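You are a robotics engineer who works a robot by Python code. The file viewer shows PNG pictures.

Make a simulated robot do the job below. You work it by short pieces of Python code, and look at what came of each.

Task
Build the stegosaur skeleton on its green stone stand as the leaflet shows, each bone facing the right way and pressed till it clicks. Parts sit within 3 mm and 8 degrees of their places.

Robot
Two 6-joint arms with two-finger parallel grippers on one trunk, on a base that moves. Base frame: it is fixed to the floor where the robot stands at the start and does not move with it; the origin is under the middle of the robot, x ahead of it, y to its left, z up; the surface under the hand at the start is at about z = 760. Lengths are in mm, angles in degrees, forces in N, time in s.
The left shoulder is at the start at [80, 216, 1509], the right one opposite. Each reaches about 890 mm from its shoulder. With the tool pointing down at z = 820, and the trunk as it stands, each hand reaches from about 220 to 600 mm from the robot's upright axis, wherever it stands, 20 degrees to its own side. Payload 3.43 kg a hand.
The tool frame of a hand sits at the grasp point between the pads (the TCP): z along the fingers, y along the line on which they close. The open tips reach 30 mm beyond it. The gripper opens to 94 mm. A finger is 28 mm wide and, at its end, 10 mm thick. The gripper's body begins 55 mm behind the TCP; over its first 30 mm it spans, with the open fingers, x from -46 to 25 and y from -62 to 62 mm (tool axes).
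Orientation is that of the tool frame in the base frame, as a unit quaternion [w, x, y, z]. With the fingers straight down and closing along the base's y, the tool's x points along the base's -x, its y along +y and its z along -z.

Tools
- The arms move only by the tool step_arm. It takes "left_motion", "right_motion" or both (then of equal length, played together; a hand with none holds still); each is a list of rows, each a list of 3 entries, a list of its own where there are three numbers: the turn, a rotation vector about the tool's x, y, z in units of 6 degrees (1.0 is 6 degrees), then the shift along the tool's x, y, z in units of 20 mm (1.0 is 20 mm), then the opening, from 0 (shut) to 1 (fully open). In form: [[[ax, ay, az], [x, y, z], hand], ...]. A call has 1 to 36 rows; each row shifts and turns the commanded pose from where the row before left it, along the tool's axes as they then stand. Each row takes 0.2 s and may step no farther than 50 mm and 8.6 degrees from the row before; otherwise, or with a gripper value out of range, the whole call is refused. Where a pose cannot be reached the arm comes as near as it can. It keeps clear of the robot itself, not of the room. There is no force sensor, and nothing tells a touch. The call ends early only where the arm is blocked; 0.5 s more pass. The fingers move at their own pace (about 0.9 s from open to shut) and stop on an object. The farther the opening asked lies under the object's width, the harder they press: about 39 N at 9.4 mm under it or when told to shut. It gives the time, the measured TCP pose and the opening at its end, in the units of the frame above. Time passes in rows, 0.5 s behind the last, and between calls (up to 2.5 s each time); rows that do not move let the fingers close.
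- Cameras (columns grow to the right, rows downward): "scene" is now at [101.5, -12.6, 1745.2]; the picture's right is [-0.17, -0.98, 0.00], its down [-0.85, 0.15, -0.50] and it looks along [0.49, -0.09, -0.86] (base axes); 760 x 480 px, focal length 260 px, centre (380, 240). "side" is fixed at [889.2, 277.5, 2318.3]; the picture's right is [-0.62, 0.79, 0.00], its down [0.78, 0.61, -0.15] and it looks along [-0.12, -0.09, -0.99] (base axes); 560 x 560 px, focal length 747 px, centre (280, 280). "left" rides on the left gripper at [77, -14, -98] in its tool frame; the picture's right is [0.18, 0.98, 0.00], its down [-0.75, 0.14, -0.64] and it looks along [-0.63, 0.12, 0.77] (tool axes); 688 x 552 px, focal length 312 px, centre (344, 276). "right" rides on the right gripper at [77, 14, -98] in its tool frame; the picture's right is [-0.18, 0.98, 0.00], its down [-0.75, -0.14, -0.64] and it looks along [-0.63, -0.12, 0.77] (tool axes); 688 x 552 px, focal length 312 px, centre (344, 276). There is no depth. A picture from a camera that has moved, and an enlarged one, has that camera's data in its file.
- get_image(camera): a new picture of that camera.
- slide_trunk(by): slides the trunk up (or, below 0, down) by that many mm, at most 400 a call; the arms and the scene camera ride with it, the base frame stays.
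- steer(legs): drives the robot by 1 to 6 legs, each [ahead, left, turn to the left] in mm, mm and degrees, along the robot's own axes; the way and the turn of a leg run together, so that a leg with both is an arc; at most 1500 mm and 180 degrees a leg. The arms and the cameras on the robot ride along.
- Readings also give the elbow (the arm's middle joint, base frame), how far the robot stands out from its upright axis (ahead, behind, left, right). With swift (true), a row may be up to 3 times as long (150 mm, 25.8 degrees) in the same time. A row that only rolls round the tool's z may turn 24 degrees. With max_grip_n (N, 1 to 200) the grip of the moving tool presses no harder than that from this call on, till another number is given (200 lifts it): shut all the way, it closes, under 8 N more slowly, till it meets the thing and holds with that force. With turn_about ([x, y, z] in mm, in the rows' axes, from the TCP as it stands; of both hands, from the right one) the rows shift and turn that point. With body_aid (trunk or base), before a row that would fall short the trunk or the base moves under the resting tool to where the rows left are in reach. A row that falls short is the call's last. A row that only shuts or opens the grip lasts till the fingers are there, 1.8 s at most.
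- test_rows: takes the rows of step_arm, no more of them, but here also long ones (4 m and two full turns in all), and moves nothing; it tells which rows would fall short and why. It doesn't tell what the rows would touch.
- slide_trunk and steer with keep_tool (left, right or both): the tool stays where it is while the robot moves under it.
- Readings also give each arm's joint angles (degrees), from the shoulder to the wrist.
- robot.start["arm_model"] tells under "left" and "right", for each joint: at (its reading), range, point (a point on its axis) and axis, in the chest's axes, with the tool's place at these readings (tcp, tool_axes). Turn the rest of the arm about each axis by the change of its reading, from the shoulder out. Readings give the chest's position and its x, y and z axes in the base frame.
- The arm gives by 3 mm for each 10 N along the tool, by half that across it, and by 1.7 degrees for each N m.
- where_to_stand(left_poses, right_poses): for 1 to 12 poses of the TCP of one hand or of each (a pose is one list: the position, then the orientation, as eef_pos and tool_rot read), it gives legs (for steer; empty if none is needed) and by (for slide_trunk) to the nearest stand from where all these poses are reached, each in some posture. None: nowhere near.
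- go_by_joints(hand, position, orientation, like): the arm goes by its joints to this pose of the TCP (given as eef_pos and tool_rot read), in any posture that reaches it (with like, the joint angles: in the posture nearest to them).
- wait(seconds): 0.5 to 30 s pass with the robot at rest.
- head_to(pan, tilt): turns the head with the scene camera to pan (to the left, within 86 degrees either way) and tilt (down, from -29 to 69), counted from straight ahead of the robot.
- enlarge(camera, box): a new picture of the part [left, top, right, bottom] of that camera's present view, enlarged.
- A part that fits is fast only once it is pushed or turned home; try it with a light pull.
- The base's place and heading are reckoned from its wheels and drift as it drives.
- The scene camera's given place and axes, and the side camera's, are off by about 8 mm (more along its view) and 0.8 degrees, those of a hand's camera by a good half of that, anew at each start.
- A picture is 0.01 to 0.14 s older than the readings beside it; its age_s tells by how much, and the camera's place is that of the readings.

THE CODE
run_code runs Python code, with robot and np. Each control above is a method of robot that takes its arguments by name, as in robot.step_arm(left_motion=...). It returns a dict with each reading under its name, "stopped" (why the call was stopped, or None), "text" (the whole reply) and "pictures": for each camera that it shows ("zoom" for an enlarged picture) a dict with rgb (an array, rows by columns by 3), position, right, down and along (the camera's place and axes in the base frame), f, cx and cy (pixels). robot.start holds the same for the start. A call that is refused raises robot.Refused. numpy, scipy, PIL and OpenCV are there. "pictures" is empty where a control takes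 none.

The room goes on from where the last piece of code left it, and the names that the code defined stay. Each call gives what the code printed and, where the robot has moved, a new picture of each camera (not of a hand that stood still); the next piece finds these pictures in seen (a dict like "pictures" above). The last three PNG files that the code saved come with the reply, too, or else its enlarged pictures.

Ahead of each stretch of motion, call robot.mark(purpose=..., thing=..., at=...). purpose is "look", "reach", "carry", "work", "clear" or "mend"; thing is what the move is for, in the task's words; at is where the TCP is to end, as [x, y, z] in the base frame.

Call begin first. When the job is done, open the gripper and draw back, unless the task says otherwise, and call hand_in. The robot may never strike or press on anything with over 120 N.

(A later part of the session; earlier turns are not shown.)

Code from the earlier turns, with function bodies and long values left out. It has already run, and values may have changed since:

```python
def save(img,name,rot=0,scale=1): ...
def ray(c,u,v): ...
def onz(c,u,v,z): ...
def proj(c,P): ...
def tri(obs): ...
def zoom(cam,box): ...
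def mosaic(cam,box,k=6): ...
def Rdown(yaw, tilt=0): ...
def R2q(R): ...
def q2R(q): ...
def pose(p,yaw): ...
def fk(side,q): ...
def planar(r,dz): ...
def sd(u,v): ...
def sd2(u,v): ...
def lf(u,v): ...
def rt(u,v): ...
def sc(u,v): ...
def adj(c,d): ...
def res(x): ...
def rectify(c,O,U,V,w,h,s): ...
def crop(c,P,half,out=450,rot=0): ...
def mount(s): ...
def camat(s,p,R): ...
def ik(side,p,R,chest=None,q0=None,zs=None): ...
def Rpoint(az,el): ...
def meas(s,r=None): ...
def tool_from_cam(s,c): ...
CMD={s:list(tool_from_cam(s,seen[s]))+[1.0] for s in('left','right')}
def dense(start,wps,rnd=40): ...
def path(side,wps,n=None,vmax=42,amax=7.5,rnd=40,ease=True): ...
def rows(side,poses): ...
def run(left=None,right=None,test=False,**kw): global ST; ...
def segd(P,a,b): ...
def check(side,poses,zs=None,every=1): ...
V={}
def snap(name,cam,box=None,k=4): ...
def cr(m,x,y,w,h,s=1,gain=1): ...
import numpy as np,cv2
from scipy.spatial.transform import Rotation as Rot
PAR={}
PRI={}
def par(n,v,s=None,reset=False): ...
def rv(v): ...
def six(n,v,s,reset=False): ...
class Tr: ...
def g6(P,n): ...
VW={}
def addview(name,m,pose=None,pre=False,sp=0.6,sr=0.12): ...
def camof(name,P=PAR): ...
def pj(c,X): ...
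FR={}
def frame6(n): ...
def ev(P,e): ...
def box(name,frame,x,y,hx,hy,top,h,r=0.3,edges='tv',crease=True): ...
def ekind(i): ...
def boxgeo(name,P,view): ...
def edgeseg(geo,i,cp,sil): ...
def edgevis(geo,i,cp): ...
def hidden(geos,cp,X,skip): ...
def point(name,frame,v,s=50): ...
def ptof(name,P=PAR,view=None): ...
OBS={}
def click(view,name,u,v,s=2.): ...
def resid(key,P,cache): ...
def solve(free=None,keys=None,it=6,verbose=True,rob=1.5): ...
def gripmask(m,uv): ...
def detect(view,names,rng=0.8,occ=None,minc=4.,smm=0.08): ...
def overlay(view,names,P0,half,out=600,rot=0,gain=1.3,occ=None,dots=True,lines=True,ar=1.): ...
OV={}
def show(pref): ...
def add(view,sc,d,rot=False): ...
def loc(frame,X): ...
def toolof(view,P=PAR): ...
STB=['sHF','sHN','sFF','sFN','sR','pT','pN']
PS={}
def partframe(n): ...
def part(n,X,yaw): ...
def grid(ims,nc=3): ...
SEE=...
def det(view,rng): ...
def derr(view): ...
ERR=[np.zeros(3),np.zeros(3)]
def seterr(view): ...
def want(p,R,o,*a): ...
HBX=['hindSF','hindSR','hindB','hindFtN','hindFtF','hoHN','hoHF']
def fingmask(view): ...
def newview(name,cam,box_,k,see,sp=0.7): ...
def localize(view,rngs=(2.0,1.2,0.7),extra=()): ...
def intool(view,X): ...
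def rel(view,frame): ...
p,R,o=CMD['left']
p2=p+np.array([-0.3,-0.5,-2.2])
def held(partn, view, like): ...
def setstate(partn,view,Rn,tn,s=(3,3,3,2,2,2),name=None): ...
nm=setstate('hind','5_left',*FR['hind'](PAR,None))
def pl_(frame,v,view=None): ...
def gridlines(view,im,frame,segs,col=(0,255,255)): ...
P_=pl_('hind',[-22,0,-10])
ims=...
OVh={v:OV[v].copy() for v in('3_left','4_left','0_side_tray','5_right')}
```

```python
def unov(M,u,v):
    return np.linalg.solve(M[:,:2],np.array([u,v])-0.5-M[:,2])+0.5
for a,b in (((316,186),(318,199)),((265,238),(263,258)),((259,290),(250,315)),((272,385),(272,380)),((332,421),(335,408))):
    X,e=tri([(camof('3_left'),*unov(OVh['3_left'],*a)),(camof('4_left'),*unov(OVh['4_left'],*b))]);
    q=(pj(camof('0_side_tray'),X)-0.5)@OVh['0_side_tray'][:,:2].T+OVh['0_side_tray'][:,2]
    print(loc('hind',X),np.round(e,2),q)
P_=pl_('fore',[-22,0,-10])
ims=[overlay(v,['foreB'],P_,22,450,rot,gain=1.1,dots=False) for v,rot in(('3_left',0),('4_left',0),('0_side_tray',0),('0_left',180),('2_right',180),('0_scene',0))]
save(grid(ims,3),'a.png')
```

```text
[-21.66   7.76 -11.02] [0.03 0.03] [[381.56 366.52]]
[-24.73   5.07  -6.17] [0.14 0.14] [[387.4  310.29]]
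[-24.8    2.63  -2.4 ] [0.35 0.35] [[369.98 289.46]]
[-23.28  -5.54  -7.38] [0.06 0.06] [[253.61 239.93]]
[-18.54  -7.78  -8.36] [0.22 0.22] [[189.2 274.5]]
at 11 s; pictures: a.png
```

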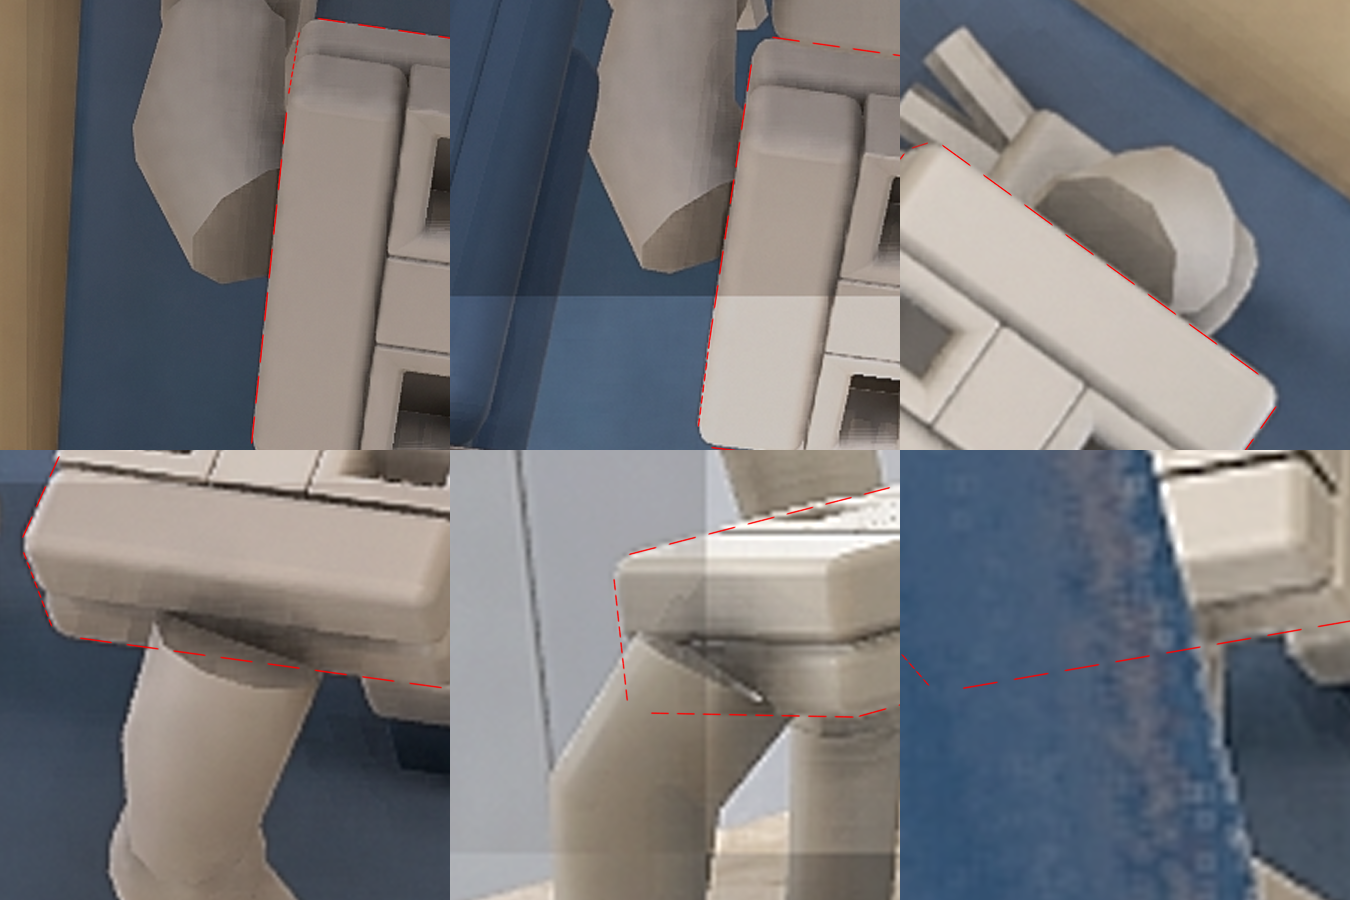

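```python
ERR[0]=np.array([-0.5,-0.3,0.6]);ERR[1]=np.array([-0.15,0.0,0.0])
p,R,o=CMD['left']
R_,t_=FR['hind'](PAR,'5_left')
G=t_+np.array([0,0,15.]);Rg=Rdown(180+PAR['tray.c'])
up=want(t_+[0,0,36.],R,0.68)[0]
Rw=want(G,Rg,0)[1];pw=want(G,Rg,0)[0]
ps=[(p+[0,0,3],R,0.68),((p+up)/2+[0,0,4],R,0.68),(up,R,0.68)]
for k in range(1,5): ps.append((up,R@Rot.from_euler('z',-22.5*k,degrees=True).as_matrix(),0.68))
print(np.degrees(Rot.from_matrix(ps[-1][1]@Rw.T).as_rotvec()))
ps+=[(up+(pw-up)*f,Rw,0.62) for f in(0.3,0.75,1.)]
print(check('left',ps)[[0,6,9]])
robot.mark(purpose='mend',thing='hind legs (grip the hip block by its ends)',at=G.tolist())
r=run(ps)
newview('6_left','left',[150,20,600,345],4,HBX+['foreB','foreSF','foreSR','tl2','tl1','trayB'])
PS['hind']['6_left']='hind@5_left'
localize('6_left')
print(derr('6_left'),rel('6_left','hind'))
save(overlay('6_left',SEE['6_left'],ptof('hindB')-[0,0,20],80,1000),'a.png')
```

```text
[ 0.1  -0.11 -0.21]
[[ 737.1   506.15  914.77   75.69   30.62   48.55  -78.94 -135.25    0.     77.52]
 [ 736.85  506.52  929.03   75.74   29.67   52.81  -82.26  -45.31    0.     78.99]
 [ 736.85  506.52  908.03   75.73   31.39   45.95  -77.27  -45.08    0.     77.91]]
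left: cmd [736.85 506.52 908.03] meas-cmd [ 0.25 -0.12  2.17] rot [0.07 0.23 0.09] w 58.5 q [75.6, 31.4, 0.0, 46.3, -0.3, -77.6, -44.9]
t 13.6 stopped None chest [215.8, -35.2, 1508.4]
n 84 par 6 med 0.56 >3: 4
n_6_left.x=0.01(0.09)  n_6_left.y=-0.49(0.10)  n_6_left.z=-0.24(0.09)  n_6_left.a=0.09(0.03)  n_6_left.b=0.15(0.03)  n_6_left.c=0.09(0.02)
(array([-1.03,  0.01,  1.09]), array([0.04, 0.22, 0.14])) (array([-0.57, -0.39, 15.49]), array([ -0.32,  -0.08, -90.11]))
at 14 s; pictures: scene, left, side, a.png
```

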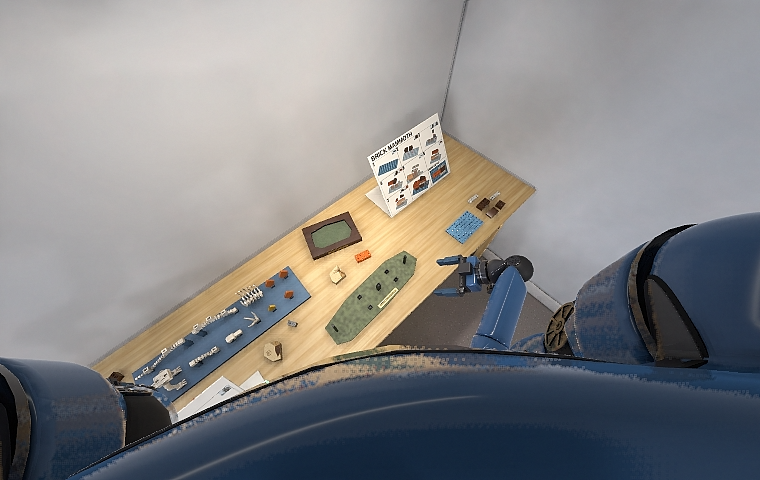

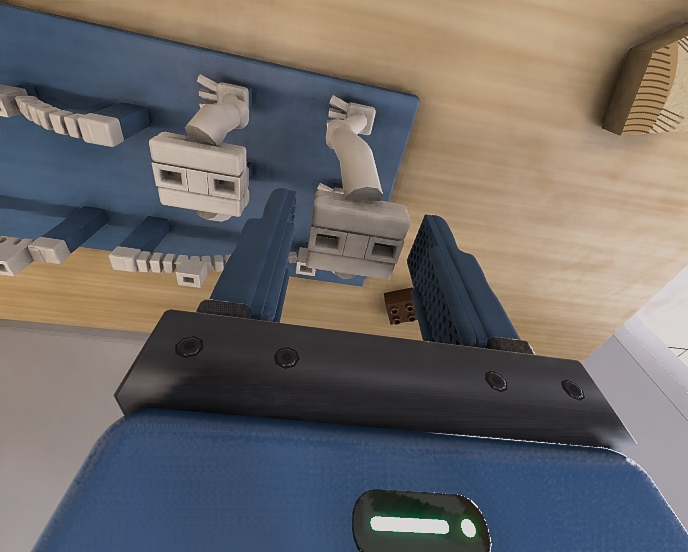

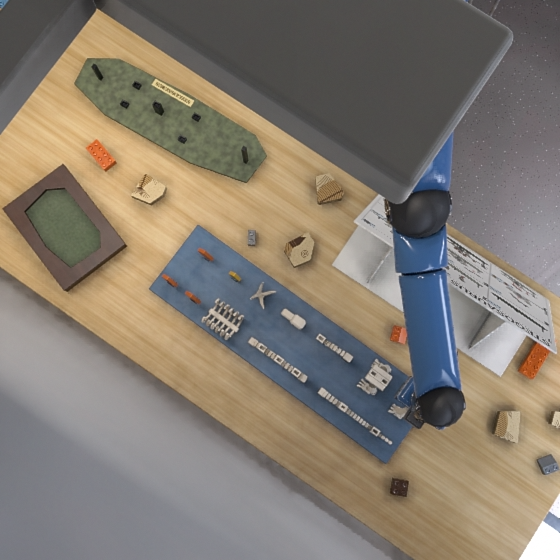

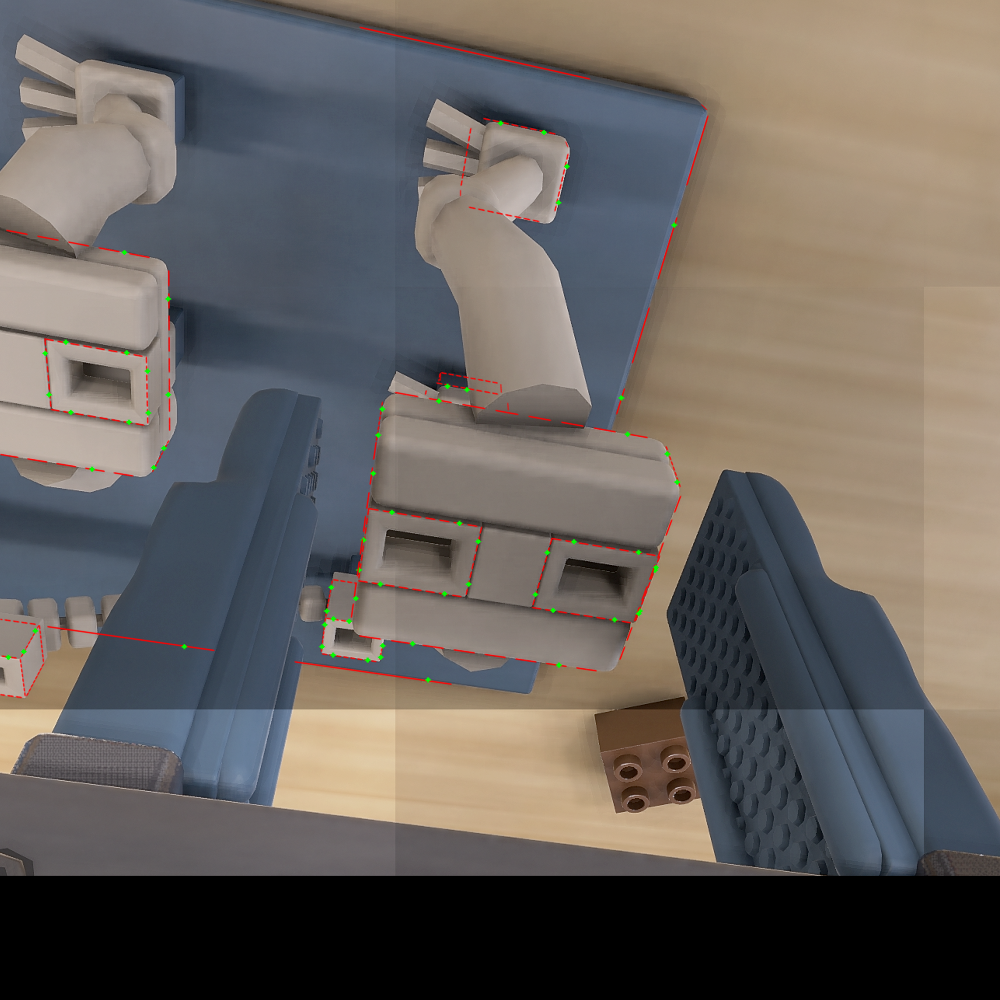

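```python
PAR['ft.y']=0;PAR['ft.hy']=8.7;PRI['ft.y']=(0,0.5)
p,R,o=CMD['left']
ps=[(p,R,0.0)]+[(p+[0,0,z],R,0.0) for z in(0,2,6,12,20,30)]
robot.mark(purpose='carry',thing='hind legs',at=(p+[0,0,30]).tolist())
r=run(ps)
newview('7_left','left',[150,20,600,345],4,HBX+['foreB','foreSF','foreSR','tl1','trayB'])
held('hind','7_left','6_left');localize('7_left',extra=['hind@7_left'])
print(derr('7_left'),rel('7_left','hind'))
snap('7_right','right',[495,150,560,220],6)
save(overlay('7_left',SEE['7_left'],ptof('hindB',PAR,'7_left')-[0,0,30],80,1000),'a.png')
save(V['7_right']['rgb'],'b.png',180,2)
```

```text
left: cmd [736.85 506.52 938.03] meas-cmd [ 0.25 -0.02  1.67] rot [0.19 0.24 0.09] w 41.4 q [75.6, 29.3, 0.0, 55.5, -0.3, -84.7, -44.9]
t 15.8 stopped None chest [215.6, -35.4, 1508.4]
n 74 par 12 med 0.44 >3: 4
n_7_left.x=-0.25(0.19)  n_7_left.y=0.04(0.22)  n_7_left.z=-0.19(0.16)  n_7_left.a=-0.29(0.05)  n_7_left.b=-0.13(0.05)  n_7_left.c=0.13(0.03)  hind@7_left.x=736.72(0.21)  hind@7_left.y=506.21(0.15)  hind@7_left.z=922.41(0.31)  hind@7_left.a=-0.11(0.10)  hind@7_left.b=-0.23(0.09)  hind@7_left.c=3.06(0.21)
(array([-0.63, -0.24,  0.37]), array([-0.18,  0.07,  0.14])) (array([-0.52, -0.09, 16.  ]), array([ -0.3 ,  -0.18, -89.85]))
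at 16 s; pictures: scene, left, side, a.png, b.png
```

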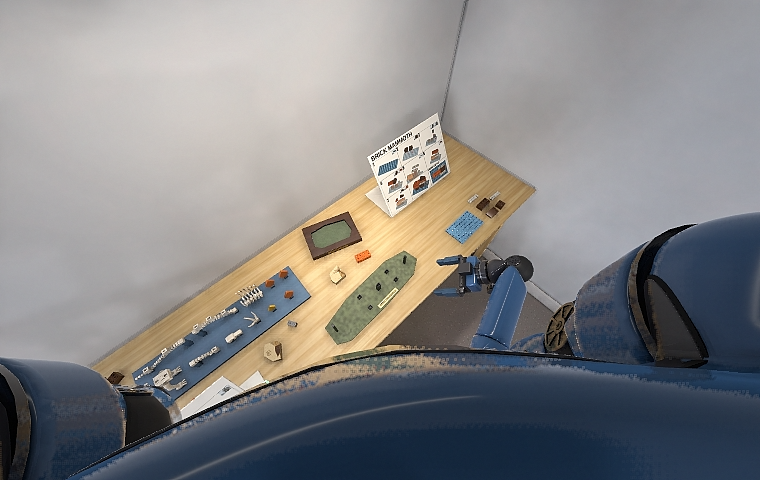

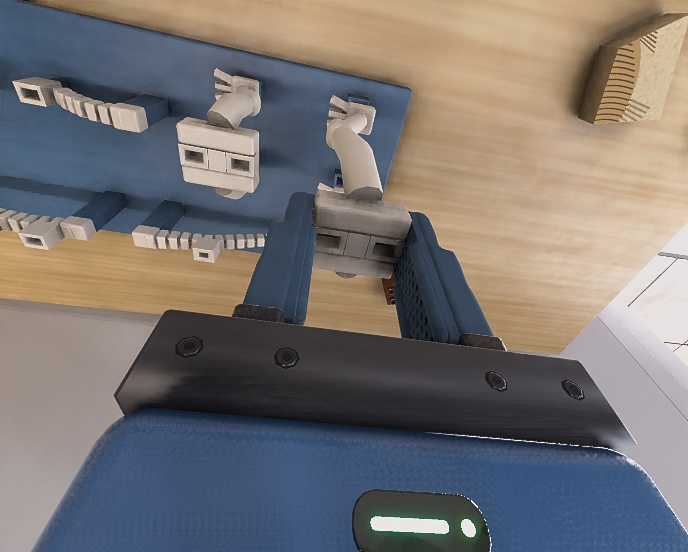

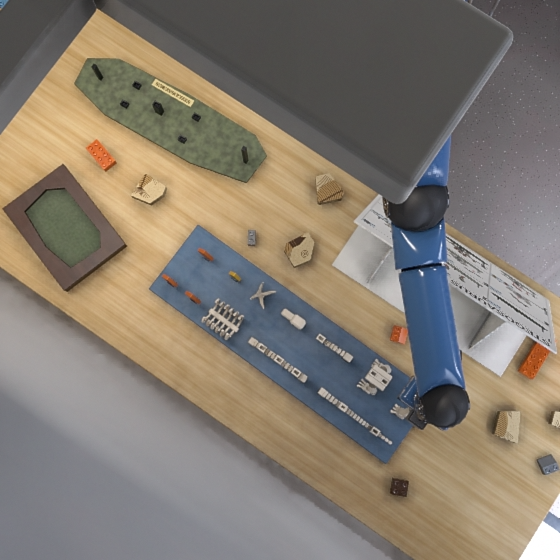

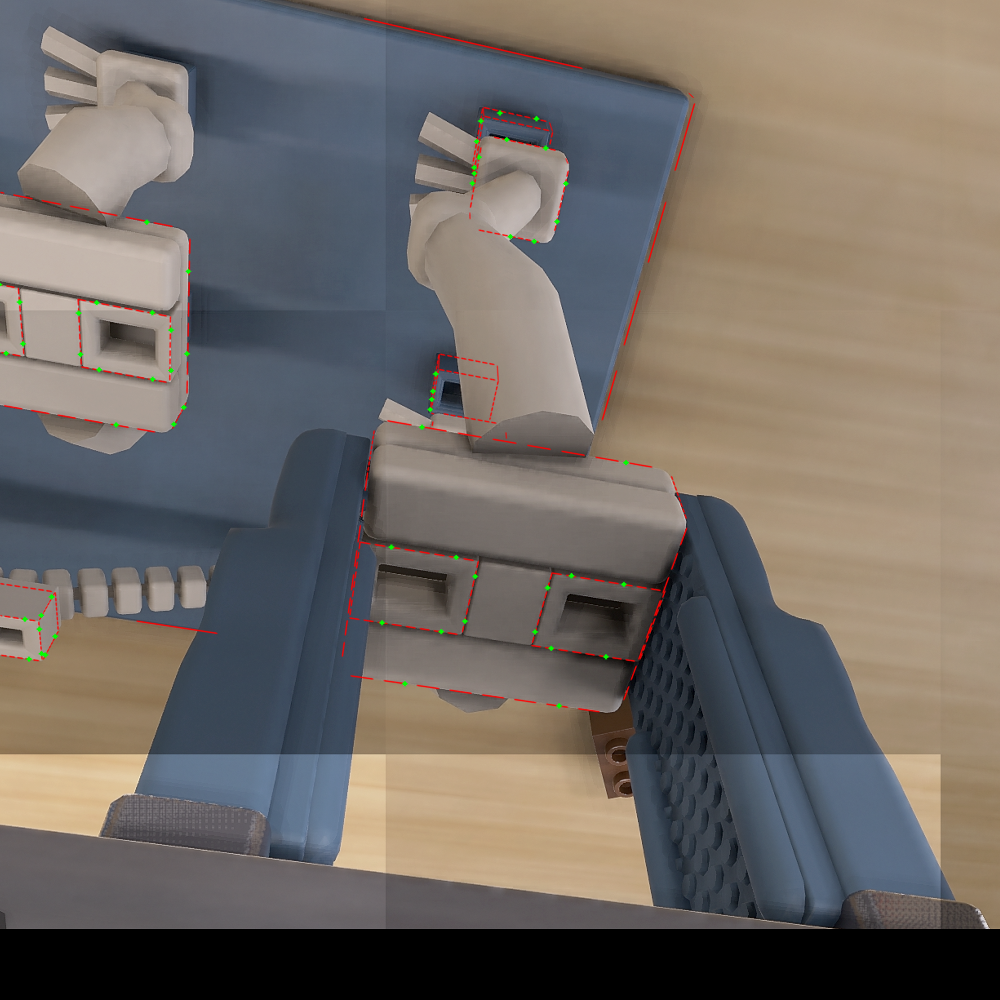

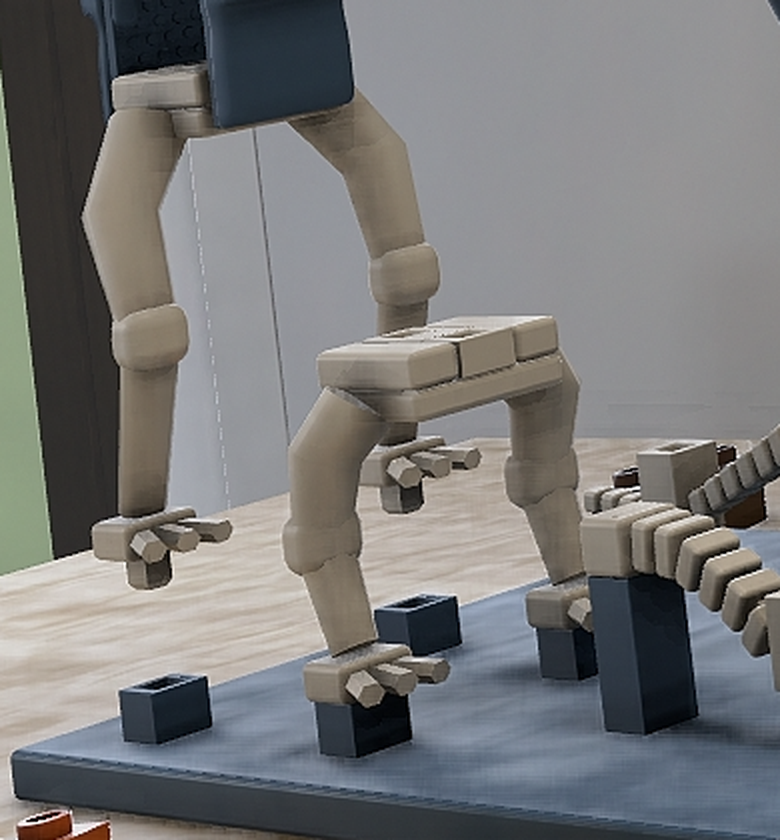

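```python
det('6_left',0.6);det('7_left',0.6);solve(it=3);show(['m_left','ft.','hi.','stand.','tray.'])
def tool_for(partn,view,Rt,tt):
    R,p=toolof(view);Rf,t=FR[partn](PAR,view);Rn=Rt@Rf.T@R
    return tt-Rn@R.T@(t-p),Rn
def Rz(a): return rv(np.array([0,0,a]))
def target(n):
    R,t=FR['stand'](PAR,None)
    if n=='hind': return R,t+R@np.array([0,PAR['st.hy'],PAR['st.sh']-PAR['hi.pz']])
    if n=='fore': return R,t+R@np.array([0,PAR['st.fy'],PAR['st.sh']-PAR['fo.pz']])
ERR[0]=np.array([-0.5,-0.1,0.8]);ERR[1]=np.array([-0.1,0.1,0.1])
Rt,tt=target('hind');pT,RT=tool_for('hind','7_left',Rt,tt);print(pT)
p,R,o=CMD['left']
pl=path('left',[(np.array([p[0],p[1],1022]),R,0,45),(np.array([715,190,1022]),R,0,150),want(pT+[0,0,100],RT,0,60),want(pT+[0,0,13],RT,0)])
print(len(pl));print(check('left',pl,every=2))
run(pl,test=True);
```

```text
n 1660 par 312 med 0.29 >3: 19
m_left.x=-6.39(0.20)  m_left.y=2.25(0.41)  m_left.z=-1.45(0.75)  m_left.a=0.56(0.05)  m_left.b=0.11(0.06)  m_left.c=-0.09(0.05)  tray.x=789.96(0.36)  tray.y=243.04(0.38)  tray.z=771.16(0.70)  tray.a=-0.00(0.02)  tray.b=0.01(0.03)  tray.c=2.76(0.05)  stand.x=578.46(0.55)  stand.y=-290.73(0.77)  stand.z=770.80(0.70)  stand.a=0.01(0.02)  stand.b=-0.01(0.03)  stand.c=8.32(0.05)  hi.py=0.09(0.14)  hi.pz=-111.03(0.18)  ft.hx=8.01(0.03)  ft.hy=8.88(0.05)  ft.y=-0.10(0.13)  ft.h=9.41(0.18)  ft.r=2.09(0.25)
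[ 566.96 -215.53  908.66]
23
[[ 736.85  506.52  952.68   75.77   28.79   58.64  -87.33  -45.14    0.     83.9 ]
 [ 735.54  487.6  1016.83   74.45   25.43   75.63 -100.96  -43.84    0.     96.05]
 [ 729.83  404.83 1022.     67.67   15.48   91.57 -106.96  -37.08    0.     76.83]
 [ 723.89  321.33 1021.98   58.86    7.21  102.67 -109.81  -28.28    0.     68.05]
 [ 713.46  238.29 1021.42   47.96    0.22  110.91 -111.1   -17.39    0.     72.45]
 [ 696.48  156.35 1020.08   34.79   -5.41  116.67 -111.26   -4.01    0.     58.6 ]
 [ 673.11   76.02 1017.98   19.38   -9.04  119.81 -110.84   12.62    0.     81.37]
 [ 644.86   -2.73 1015.28    2.67   -9.82  120.03 -110.36   30.44    0.    133.21]
 [ 616.25  -81.36 1012.53  -13.2    -6.86  116.72 -110.06   47.36    0.    154.49]
 [ 587.64 -159.98 1009.77  -26.32   -0.85  109.95 -109.36   61.56    0.    166.08]
 [ 567.47 -215.42  964.81  -33.69    3.82   96.45 -100.54   69.66    0.    174.7 ]
 [ 567.46 -215.43  920.86  -33.7     3.86   88.52  -92.66   69.66    0.    174.77]]
every row is in reach
at 16 s; pictures: scene, side
```

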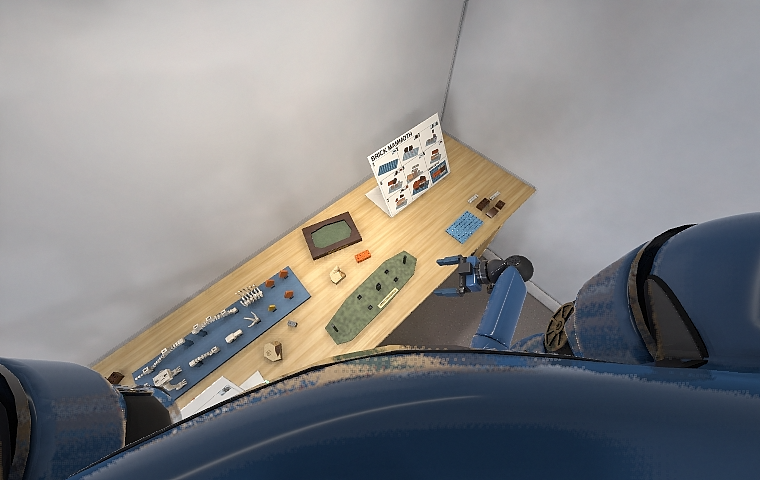

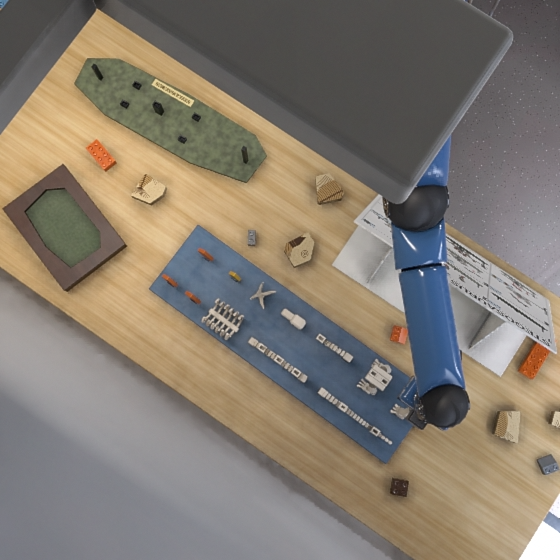

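```python
robot.mark(purpose='carry',thing='hind legs',at=(pT+[0,0,13]).tolist())
r=run(pl)
par('pg.hx',2.9,0.5);par('pg.hy',4.9,0.5);par('pg.h',7,1.5)
for n,w,z in(('hind','st.hw','hi.pz'),('fore','st.fw','fo.pz')):
    for s,sg in(('N','-'),('F','')):
        box(n+'Pg'+s,n,sg+w,0,'pg.hx','pg.hy',z,'pg.h',r=0.4,edges='v',crease=False)
HP=['hindSF','hindSR','hindB','hindFtN','hindFtF','hindPgN','hindPgF']
newview('8_left','left',[100,20,600,345],4,HP+STB)
newview('8_right','right',[240,0,510,215],6,HP+STB);VW['8_right']['pose']='2_right'
held('hind','8_left','7_left');PS['hind']['8_right']='hind@8_left'
save(overlay('8_left',SEE['8_left'],ptof('hindB',PAR,'8_left')-[0,0,60],110,1100),'a.png')
save(overlay('8_right',SEE['8_right'],pl_('stand',[0,76,20]),50,1100,180,ar=0.7),'b.png')
```

```text
left: cmd [ 567.46 -215.43  920.86] meas-cmd [0.34 1.03 0.24] rot [-0.24  0.11  0.15] w 41.4 q [-33.5, 4.0, 0.0, 88.5, 0.1, -92.6, 69.5]
t 20.8 stopped None chest [215.1, -34.4, 1507.8]
at 21 s; pictures: scene, left, side, a.png, b.png
```

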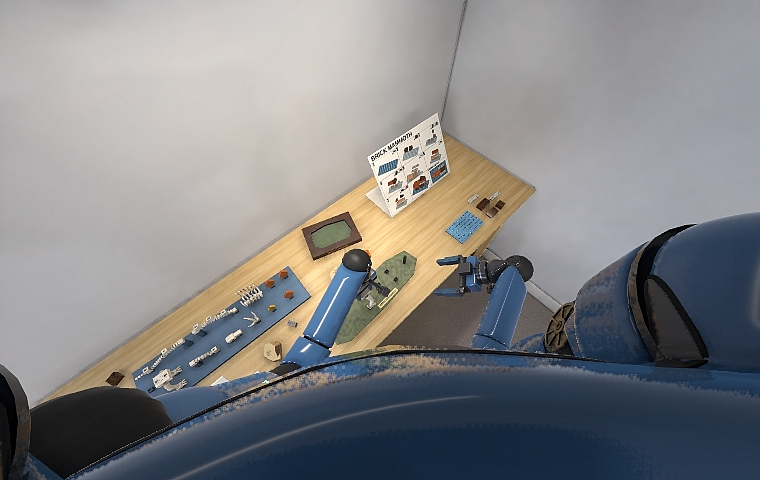

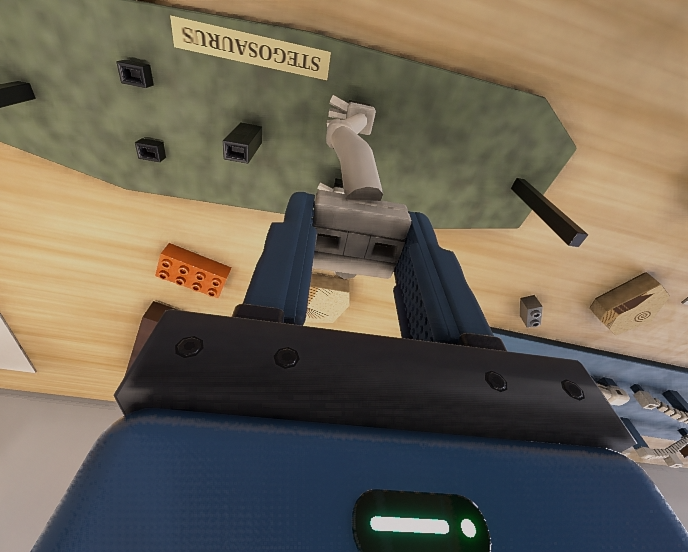

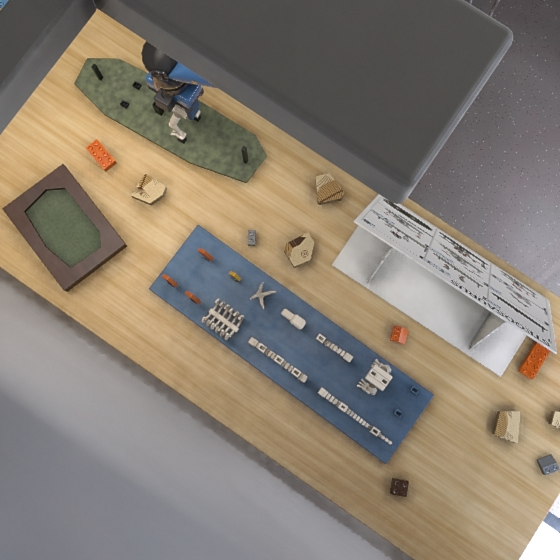

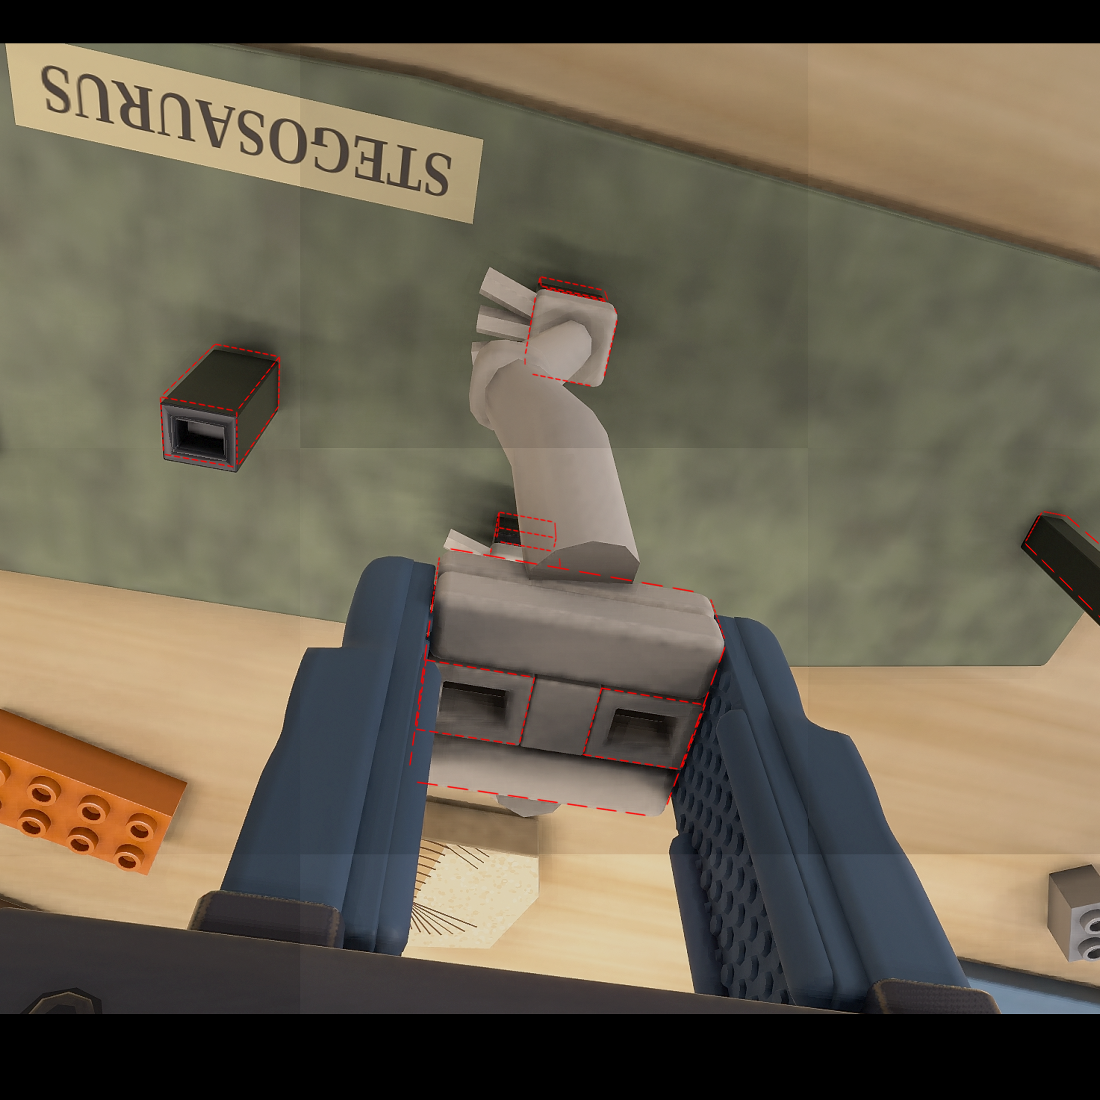

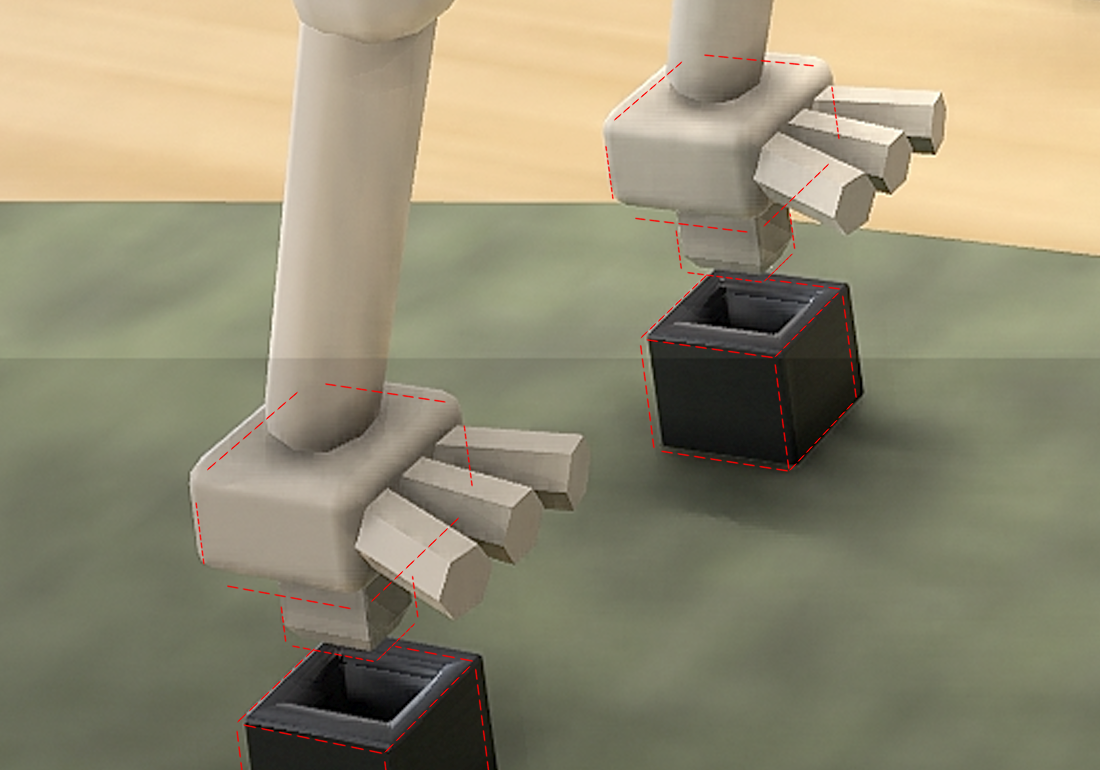

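```python
VW['8_right']['pose']='8_right'
def refine(views,extra,rngs=(1.2,0.8,0.5)):
    for rng in rngs:
        for v in views: det(v,rng)
        solve(free=lambda n:any(n.startswith('n_'+VW[v]['pose']+'.') for v in views) or any(n.startswith(e) for e in extra),keys=[k for k in OBS if k[0] in views],it=4,verbose=rng==rngs[-1])
def offs(n,view,pts):
    Rt,tt=target(n);Rf,t=FR[n](PAR,view)
    print('rot',np.degrees(Rot.from_matrix(Rt.T@Rf).as_rotvec()))
    for q in pts: print(q,Rt.T@(t+Rf@np.array(q)-tt-Rt@np.array(q)))
for v in('8_left','8_right'):
    s=SEE[v];SEE[v]=STB;localize(v);SEE[v]=s
held('hind','8_left','7_left')
refine(['8_left','8_right'],['hind@8_left','pg.','ft.'],(1.6,1.0,0.6))
solve(it=3);det('8_left',0.5);det('8_right',0.5);solve(it=3)
show(['hind@8','pg.','ft.','hi.','stand.','n_8','m_left'])
print(derr('8_left'),rel('8_left','hind'),rel('7_left','hind'))
offs('hind','8_left',[(0,0,0),(-29,0,-118),(29,0,-118)])
save(overlay('8_right',SEE['8_right'],pl_('stand',[0,76,16]),50,1100,180,ar=0.8),'b.png')
```

```text
n 78 par 6 med 0.48 >3: 1
n_8_left.x=-1.51(0.19)  n_8_left.y=-0.54(0.15)  n_8_left.z=0.06(0.08)  n_8_left.a=0.14(0.03)  n_8_left.b=-0.05(0.05)  n_8_left.c=-0.00(0.01)
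n 98 par 6 med 0.39 >3: 0
n_8_right.x=-0.19(0.23)  n_8_right.y=0.17(0.12)  n_8_right.z=-0.39(0.23)  n_8_right.a=0.01(0.02)  n_8_right.b=0.07(0.04)  n_8_right.c=0.13(0.02)
n 222 par 23 med 0.38 >3: 2
n 1882 par 330 med 0.29 >3: 26
n 1880 par 330 med 0.29 >3: 26
m_left.x=-6.49(0.19)  m_left.y=2.13(0.38)  m_left.z=-1.57(0.70)  m_left.a=0.53(0.05)  m_left.b=0.15(0.05)  m_left.c=-0.10(0.04)  stand.x=578.89(0.44)  stand.y=-290.38(0.54)  stand.z=770.95(0.64)  stand.a=0.00(0.02)  stand.b=-0.01(0.03)  stand.c=8.34(0.04)  hi.py=0.11(0.13)  hi.pz=-110.91(0.16)  ft.hx=7.96(0.03)  ft.hy=8.88(0.04)  ft.y=-0.05(0.12)  ft.h=10.13(0.17)  ft.r=2.26(0.20)  pg.hx=2.90(0.00)  pg.hy=4.90(0.00)  pg.h=7.00(0.00)  n_8_left.x=-0.69(0.43)  n_8_left.y=-0.21(0.48)  n_8_left.z=0.15(0.36)  n_8_left.a=0.13(0.05)  n_8_left.b=0.02(0.06)  n_8_left.c=0.01(0.05)  n_8_right.x=0.04(0.48)  n_8_right.y=0.16(0.45)  n_8_right.z=-0.40(0.46)  n_8_right.a=0.01(0.07)  n_8_right.b=0.03(0.07)  n_8_right.c=0.09(0.07)  hind@8_left.x=566.42(0.41)  hind@8_left.y=-215.68(0.49)  hind@8_left.z=905.04(0.68)  hind@8_left.a=-0.06(0.09)  hind@8_left.b=-0.07(0.06)  hind@8_left.c=8.13(0.11)
(array([-1.42, -0.12, -0.22]), array([-0.12,  0.  ,  0.04])) (array([-0.38, -0.21, 15.59]), array([ -0.28,   0.  , -90.03])) (array([-0.38, -0.12, 15.91]), array([ -0.28,   0.02, -89.89]))
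rot [-0.07 -0.06 -0.21]
(0, 0, 0) [-1.49 -0.3  12.41]
(-29, 0, -118) [-1.36 -0.33 12.38]
(29, 0, -118) [-1.36 -0.55 12.44]
at 21 s; pictures: b.png
```

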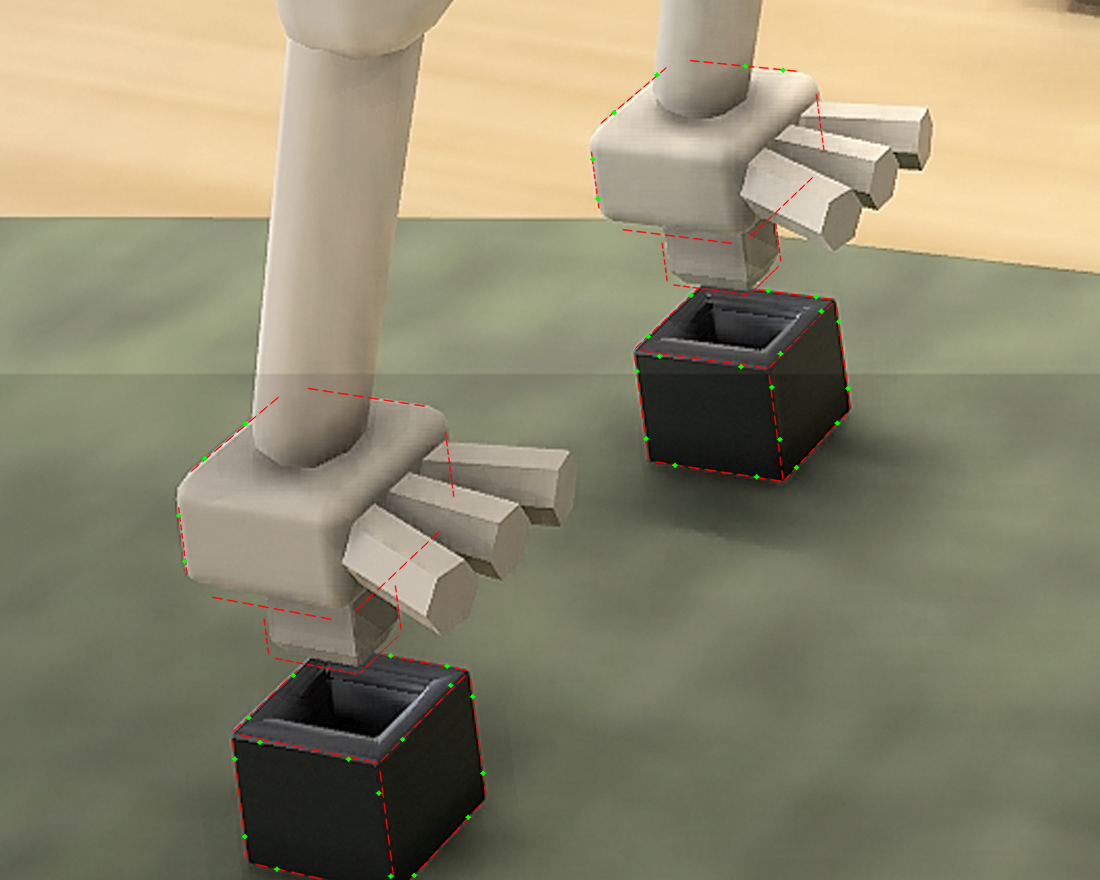

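```python
par('ft.g',1.8,1);PAR['ft.h']=8.3;PRI['ft.h']=(8,1)
for n,w,z in(('hind','st.hw','hi.pz'),('fore','st.fw','fo.pz')):
    for s,sg in(('N','-'),('F','')):
        box(n+'Ft'+s,n,sg+w,'ft.y','ft.hx','ft.hy',(lambda z:lambda P:P[z]+P['ft.h']+P['ft.g'])(z),'ft.h',r='ft.r',edges='tvb',crease=False)
        box(n+'Pg'+s,n,sg+w,0,'pg.hx','pg.hy',(lambda z:lambda P:P[z]+P['ft.g'])(z),'pg.h',r=0.4,edges='v',crease=False)
PAR['pg.h']=7.5
det('8_right',0.7);det('2_right',0.7);solve(it=3);show(['ft.','pg.'])
offs('hind','8_left',[(0,0,0),(-29,0,-118),(29,0,-118)])
def correction(n,view,q,dorot=True):
    # commanded pose that brings the part's point q and its attitude onto the target
    Rt,tt=target(n);Rf,t=FR[n](PAR,view);R,p=toolof(view);pc,Rc,_=V[view]['cmd']['left']
    dR=Rt@Rf.T if dorot else np.eye(3);X=t+Rf@np.array(q);Xt=tt+Rt@np.array(q)
    pn=Xt+dR@(p-X)
    return pc+(pn-p),dR@Rc
ph,Rh=correction('hind','8_left',(0,0,-118));print(ph,CMD['left'][0])
ps=[(ph+[0,0,z],Rh,0.) for z in(10,7.5,5,2.5,0,-2,-4,-6)]
robot.mark(purpose='work',thing='hind legs (press into the stand)',at=(ph-[0,0,2]).tolist())
r=run(ps)
def look(tag,n,pb,last,lbox,rbox,static,k=4,rngs=(1.6,1.0,0.6),dz=0):
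    l,rr=tag+'_left',tag+'_right'
    newview(l,'left',lbox,k,pb+static);newview(rr,'right',rbox,6,pb+static)
    for v in(l,rr):
        s=SEE[v];SEE[v]=[b for b in s if b not in pb];localize(v);SEE[v]=s
    held(n,l,last);PS[n][rr]=f'{n}@{l}';PAR[f'{n}@{l}.z']+=dz
    refine([l,rr],[f'{n}@{l}'],rngs)
    print('tool-cmd',derr(l),'\nin tool',rel(l,n),'was',rel(last,n))
look('9','hind',HP,'8_left',[100,20,600,345],[240,0,510,215],STB)
offs('hind','9_left',[(0,0,0),(-29,0,-118),(29,0,-118)])
save(overlay('9_right',[],pl_('stand',[0,76,12]),50,1100,180,ar=0.8),'b.png')
```

```text
n 1882 par 331 med 0.28 >3: 31
ft.hx=8.01(0.03)  ft.hy=8.88(0.04)  ft.y=0.29(0.12)  ft.h=8.64(0.17)  ft.r=1.95(0.21)  pg.hx=2.90(0.00)  pg.hy=4.90(0.00)  pg.h=7.50(0.00)  ft.g=1.51(0.14)
rot [-0.28 -0.04 -0.36]
(0, 0, 0) [-1.56 -0.46 12.41]
(-29, 0, -118) [-1.47 -0.85 12.39]
(29, 0, -118) [-1.47 -1.22 12.43]
[ 568.96 -214.82  908.45] [ 567.46 -215.43  920.86]
left: cmd [ 568.96 -214.82  902.45] meas-cmd [-0.16  1.12  5.45] rot [-0.16 -0.06  0.02] w 41.4 q [-33.3, 4.5, 0.0, 85.3, 0.0, -90.3, 69.7]
t 22.4 stopped None chest [213.8, -34.6, 1507.9]
n 76 par 6 med 0.64 >3: 1
n_9_left.x=-1.89(0.18)  n_9_left.y=0.96(0.14)  n_9_left.z=0.29(0.08)  n_9_left.a=-0.05(0.03)  n_9_left.b=-0.11(0.05)  n_9_left.c=-0.04(0.01)
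n 84 par 6 med 0.34 >3: 0
n_9_right.x=0.04(0.24)  n_9_right.y=-1.01(0.12)  n_9_right.z=0.27(0.26)  n_9_right.a=-0.05(0.02)  n_9_right.b=0.07(0.04)  n_9_right.c=0.12(0.02)
n 208 par 18 med 0.4 >3: 1
tool-cmd (array([-1.59, -0.4 ,  4.94]), array([-0.14, -0.07,  0.04])) 
in tool (array([-0.41, -0.21, 15.66]), array([ -0.38,   0.22, -89.96])) was (array([-0.29, -0.26, 15.44]), array([ -0.46,   0.2 , -90.18]))
rot [-0.01 -0.02  0.21]
(0, 0, 0) [-0.09 -0.2  -0.95]
(-29, 0, -118) [-0.06 -0.33 -0.96]
(29, 0, -118) [-0.06 -0.11 -0.94]
at 22 s; pictures: scene, left, side, b.png
```

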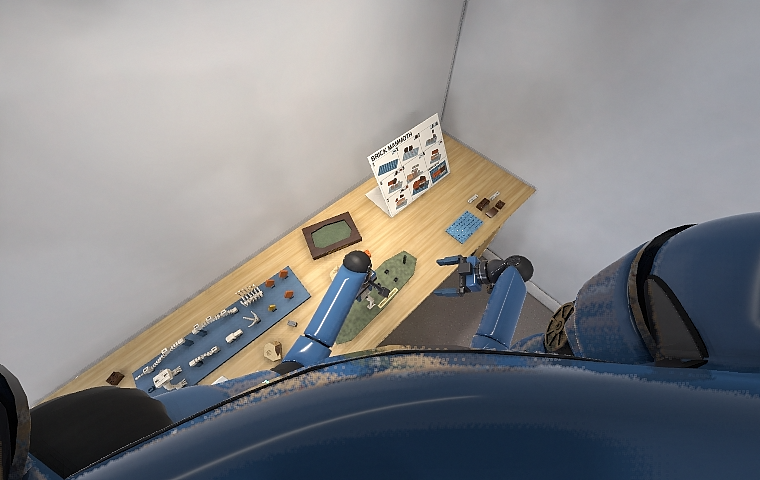

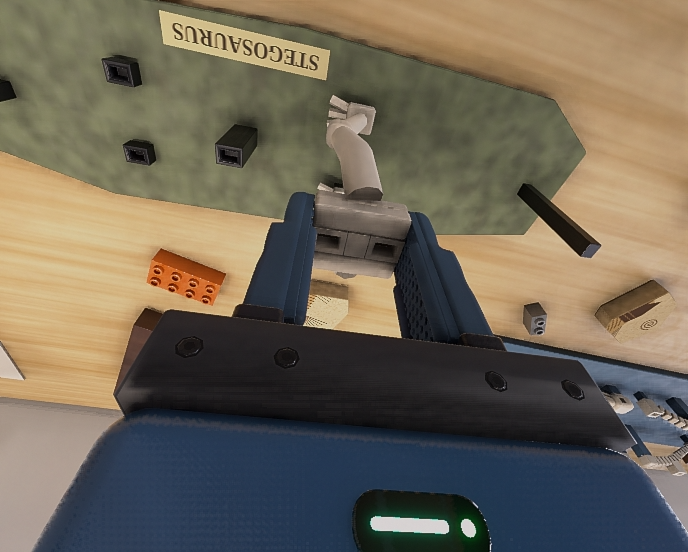

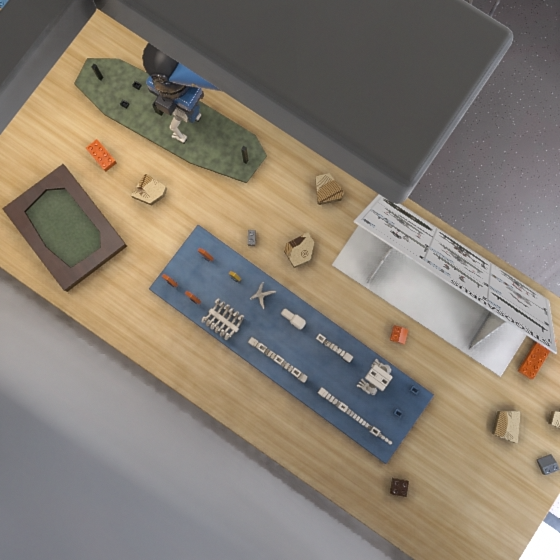

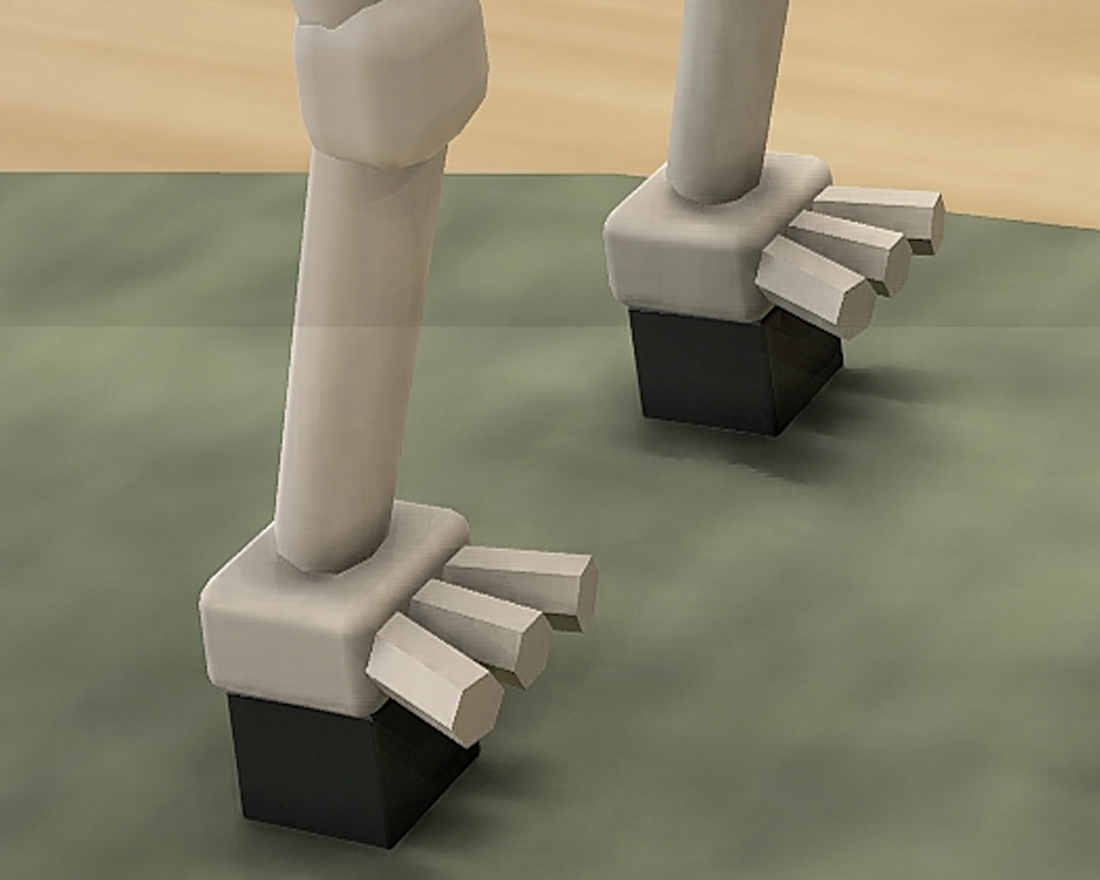

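```python
ps=[(ph+[0,0,z],Rh,0.) for z in(-8,-10,-10,-6,-2,0,1.6)]
robot.mark(purpose='work',thing='hind legs (press home, light pull)',at=(ph+[0,0,1.6]).tolist())
r=run(ps)
look('10','hind',HP,'9_left',[100,20,600,345],[240,0,510,215],STB)
offs('hind','10_left',[(0,0,0),(-29,0,-118),(29,0,-118)])
save(overlay('10_right',STB,pl_('stand',[0,76,12]),50,1100,180,ar=0.8,dots=False),'b.png')
```

```text
left: cmd [ 568.96 -214.82  910.05] meas-cmd [-0.16  1.12 -2.15] rot [-0.16 -0.06  0.02] w 41.4 q [-33.4, 4.3, 0.0, 85.8, 0.0, -90.4, 69.8]
t 24.0 stopped None chest [215.9, -34.4, 1508.0]
n 76 par 6 med 0.6 >3: 1
n_10_left.x=-1.84(0.18)  n_10_left.y=1.00(0.14)  n_10_left.z=0.29(0.08)  n_10_left.a=-0.07(0.03)  n_10_left.b=-0.10(0.05)  n_10_left.c=-0.04(0.01)
n 88 par 6 med 0.37 >3: 2
n_10_right.x=0.52(0.23)  n_10_right.y=0.26(0.12)  n_10_right.z=0.73(0.25)  n_10_right.a=0.04(0.02)  n_10_right.b=0.05(0.04)  n_10_right.c=0.05(0.02)
n 206 par 18 med 0.44 >3: 2
tool-cmd (array([-1.63, -0.42, -2.66]), array([-0.13, -0.09,  0.04])) 
in tool (array([-0.44, -0.21, 15.71]), array([ -0.36,   0.23, -89.94])) was (array([-0.41, -0.21, 15.66]), array([ -0.38,   0.22, -89.96]))
rot [-0.   -0.02  0.24]
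(0, 0, 0) [-0.09 -0.21 -0.99]
(-29, 0, -118) [-0.06 -0.34 -1.  ]
(29, 0, -118) [-0.06 -0.1  -0.98]
at 24 s; pictures: scene, side, b.png
```

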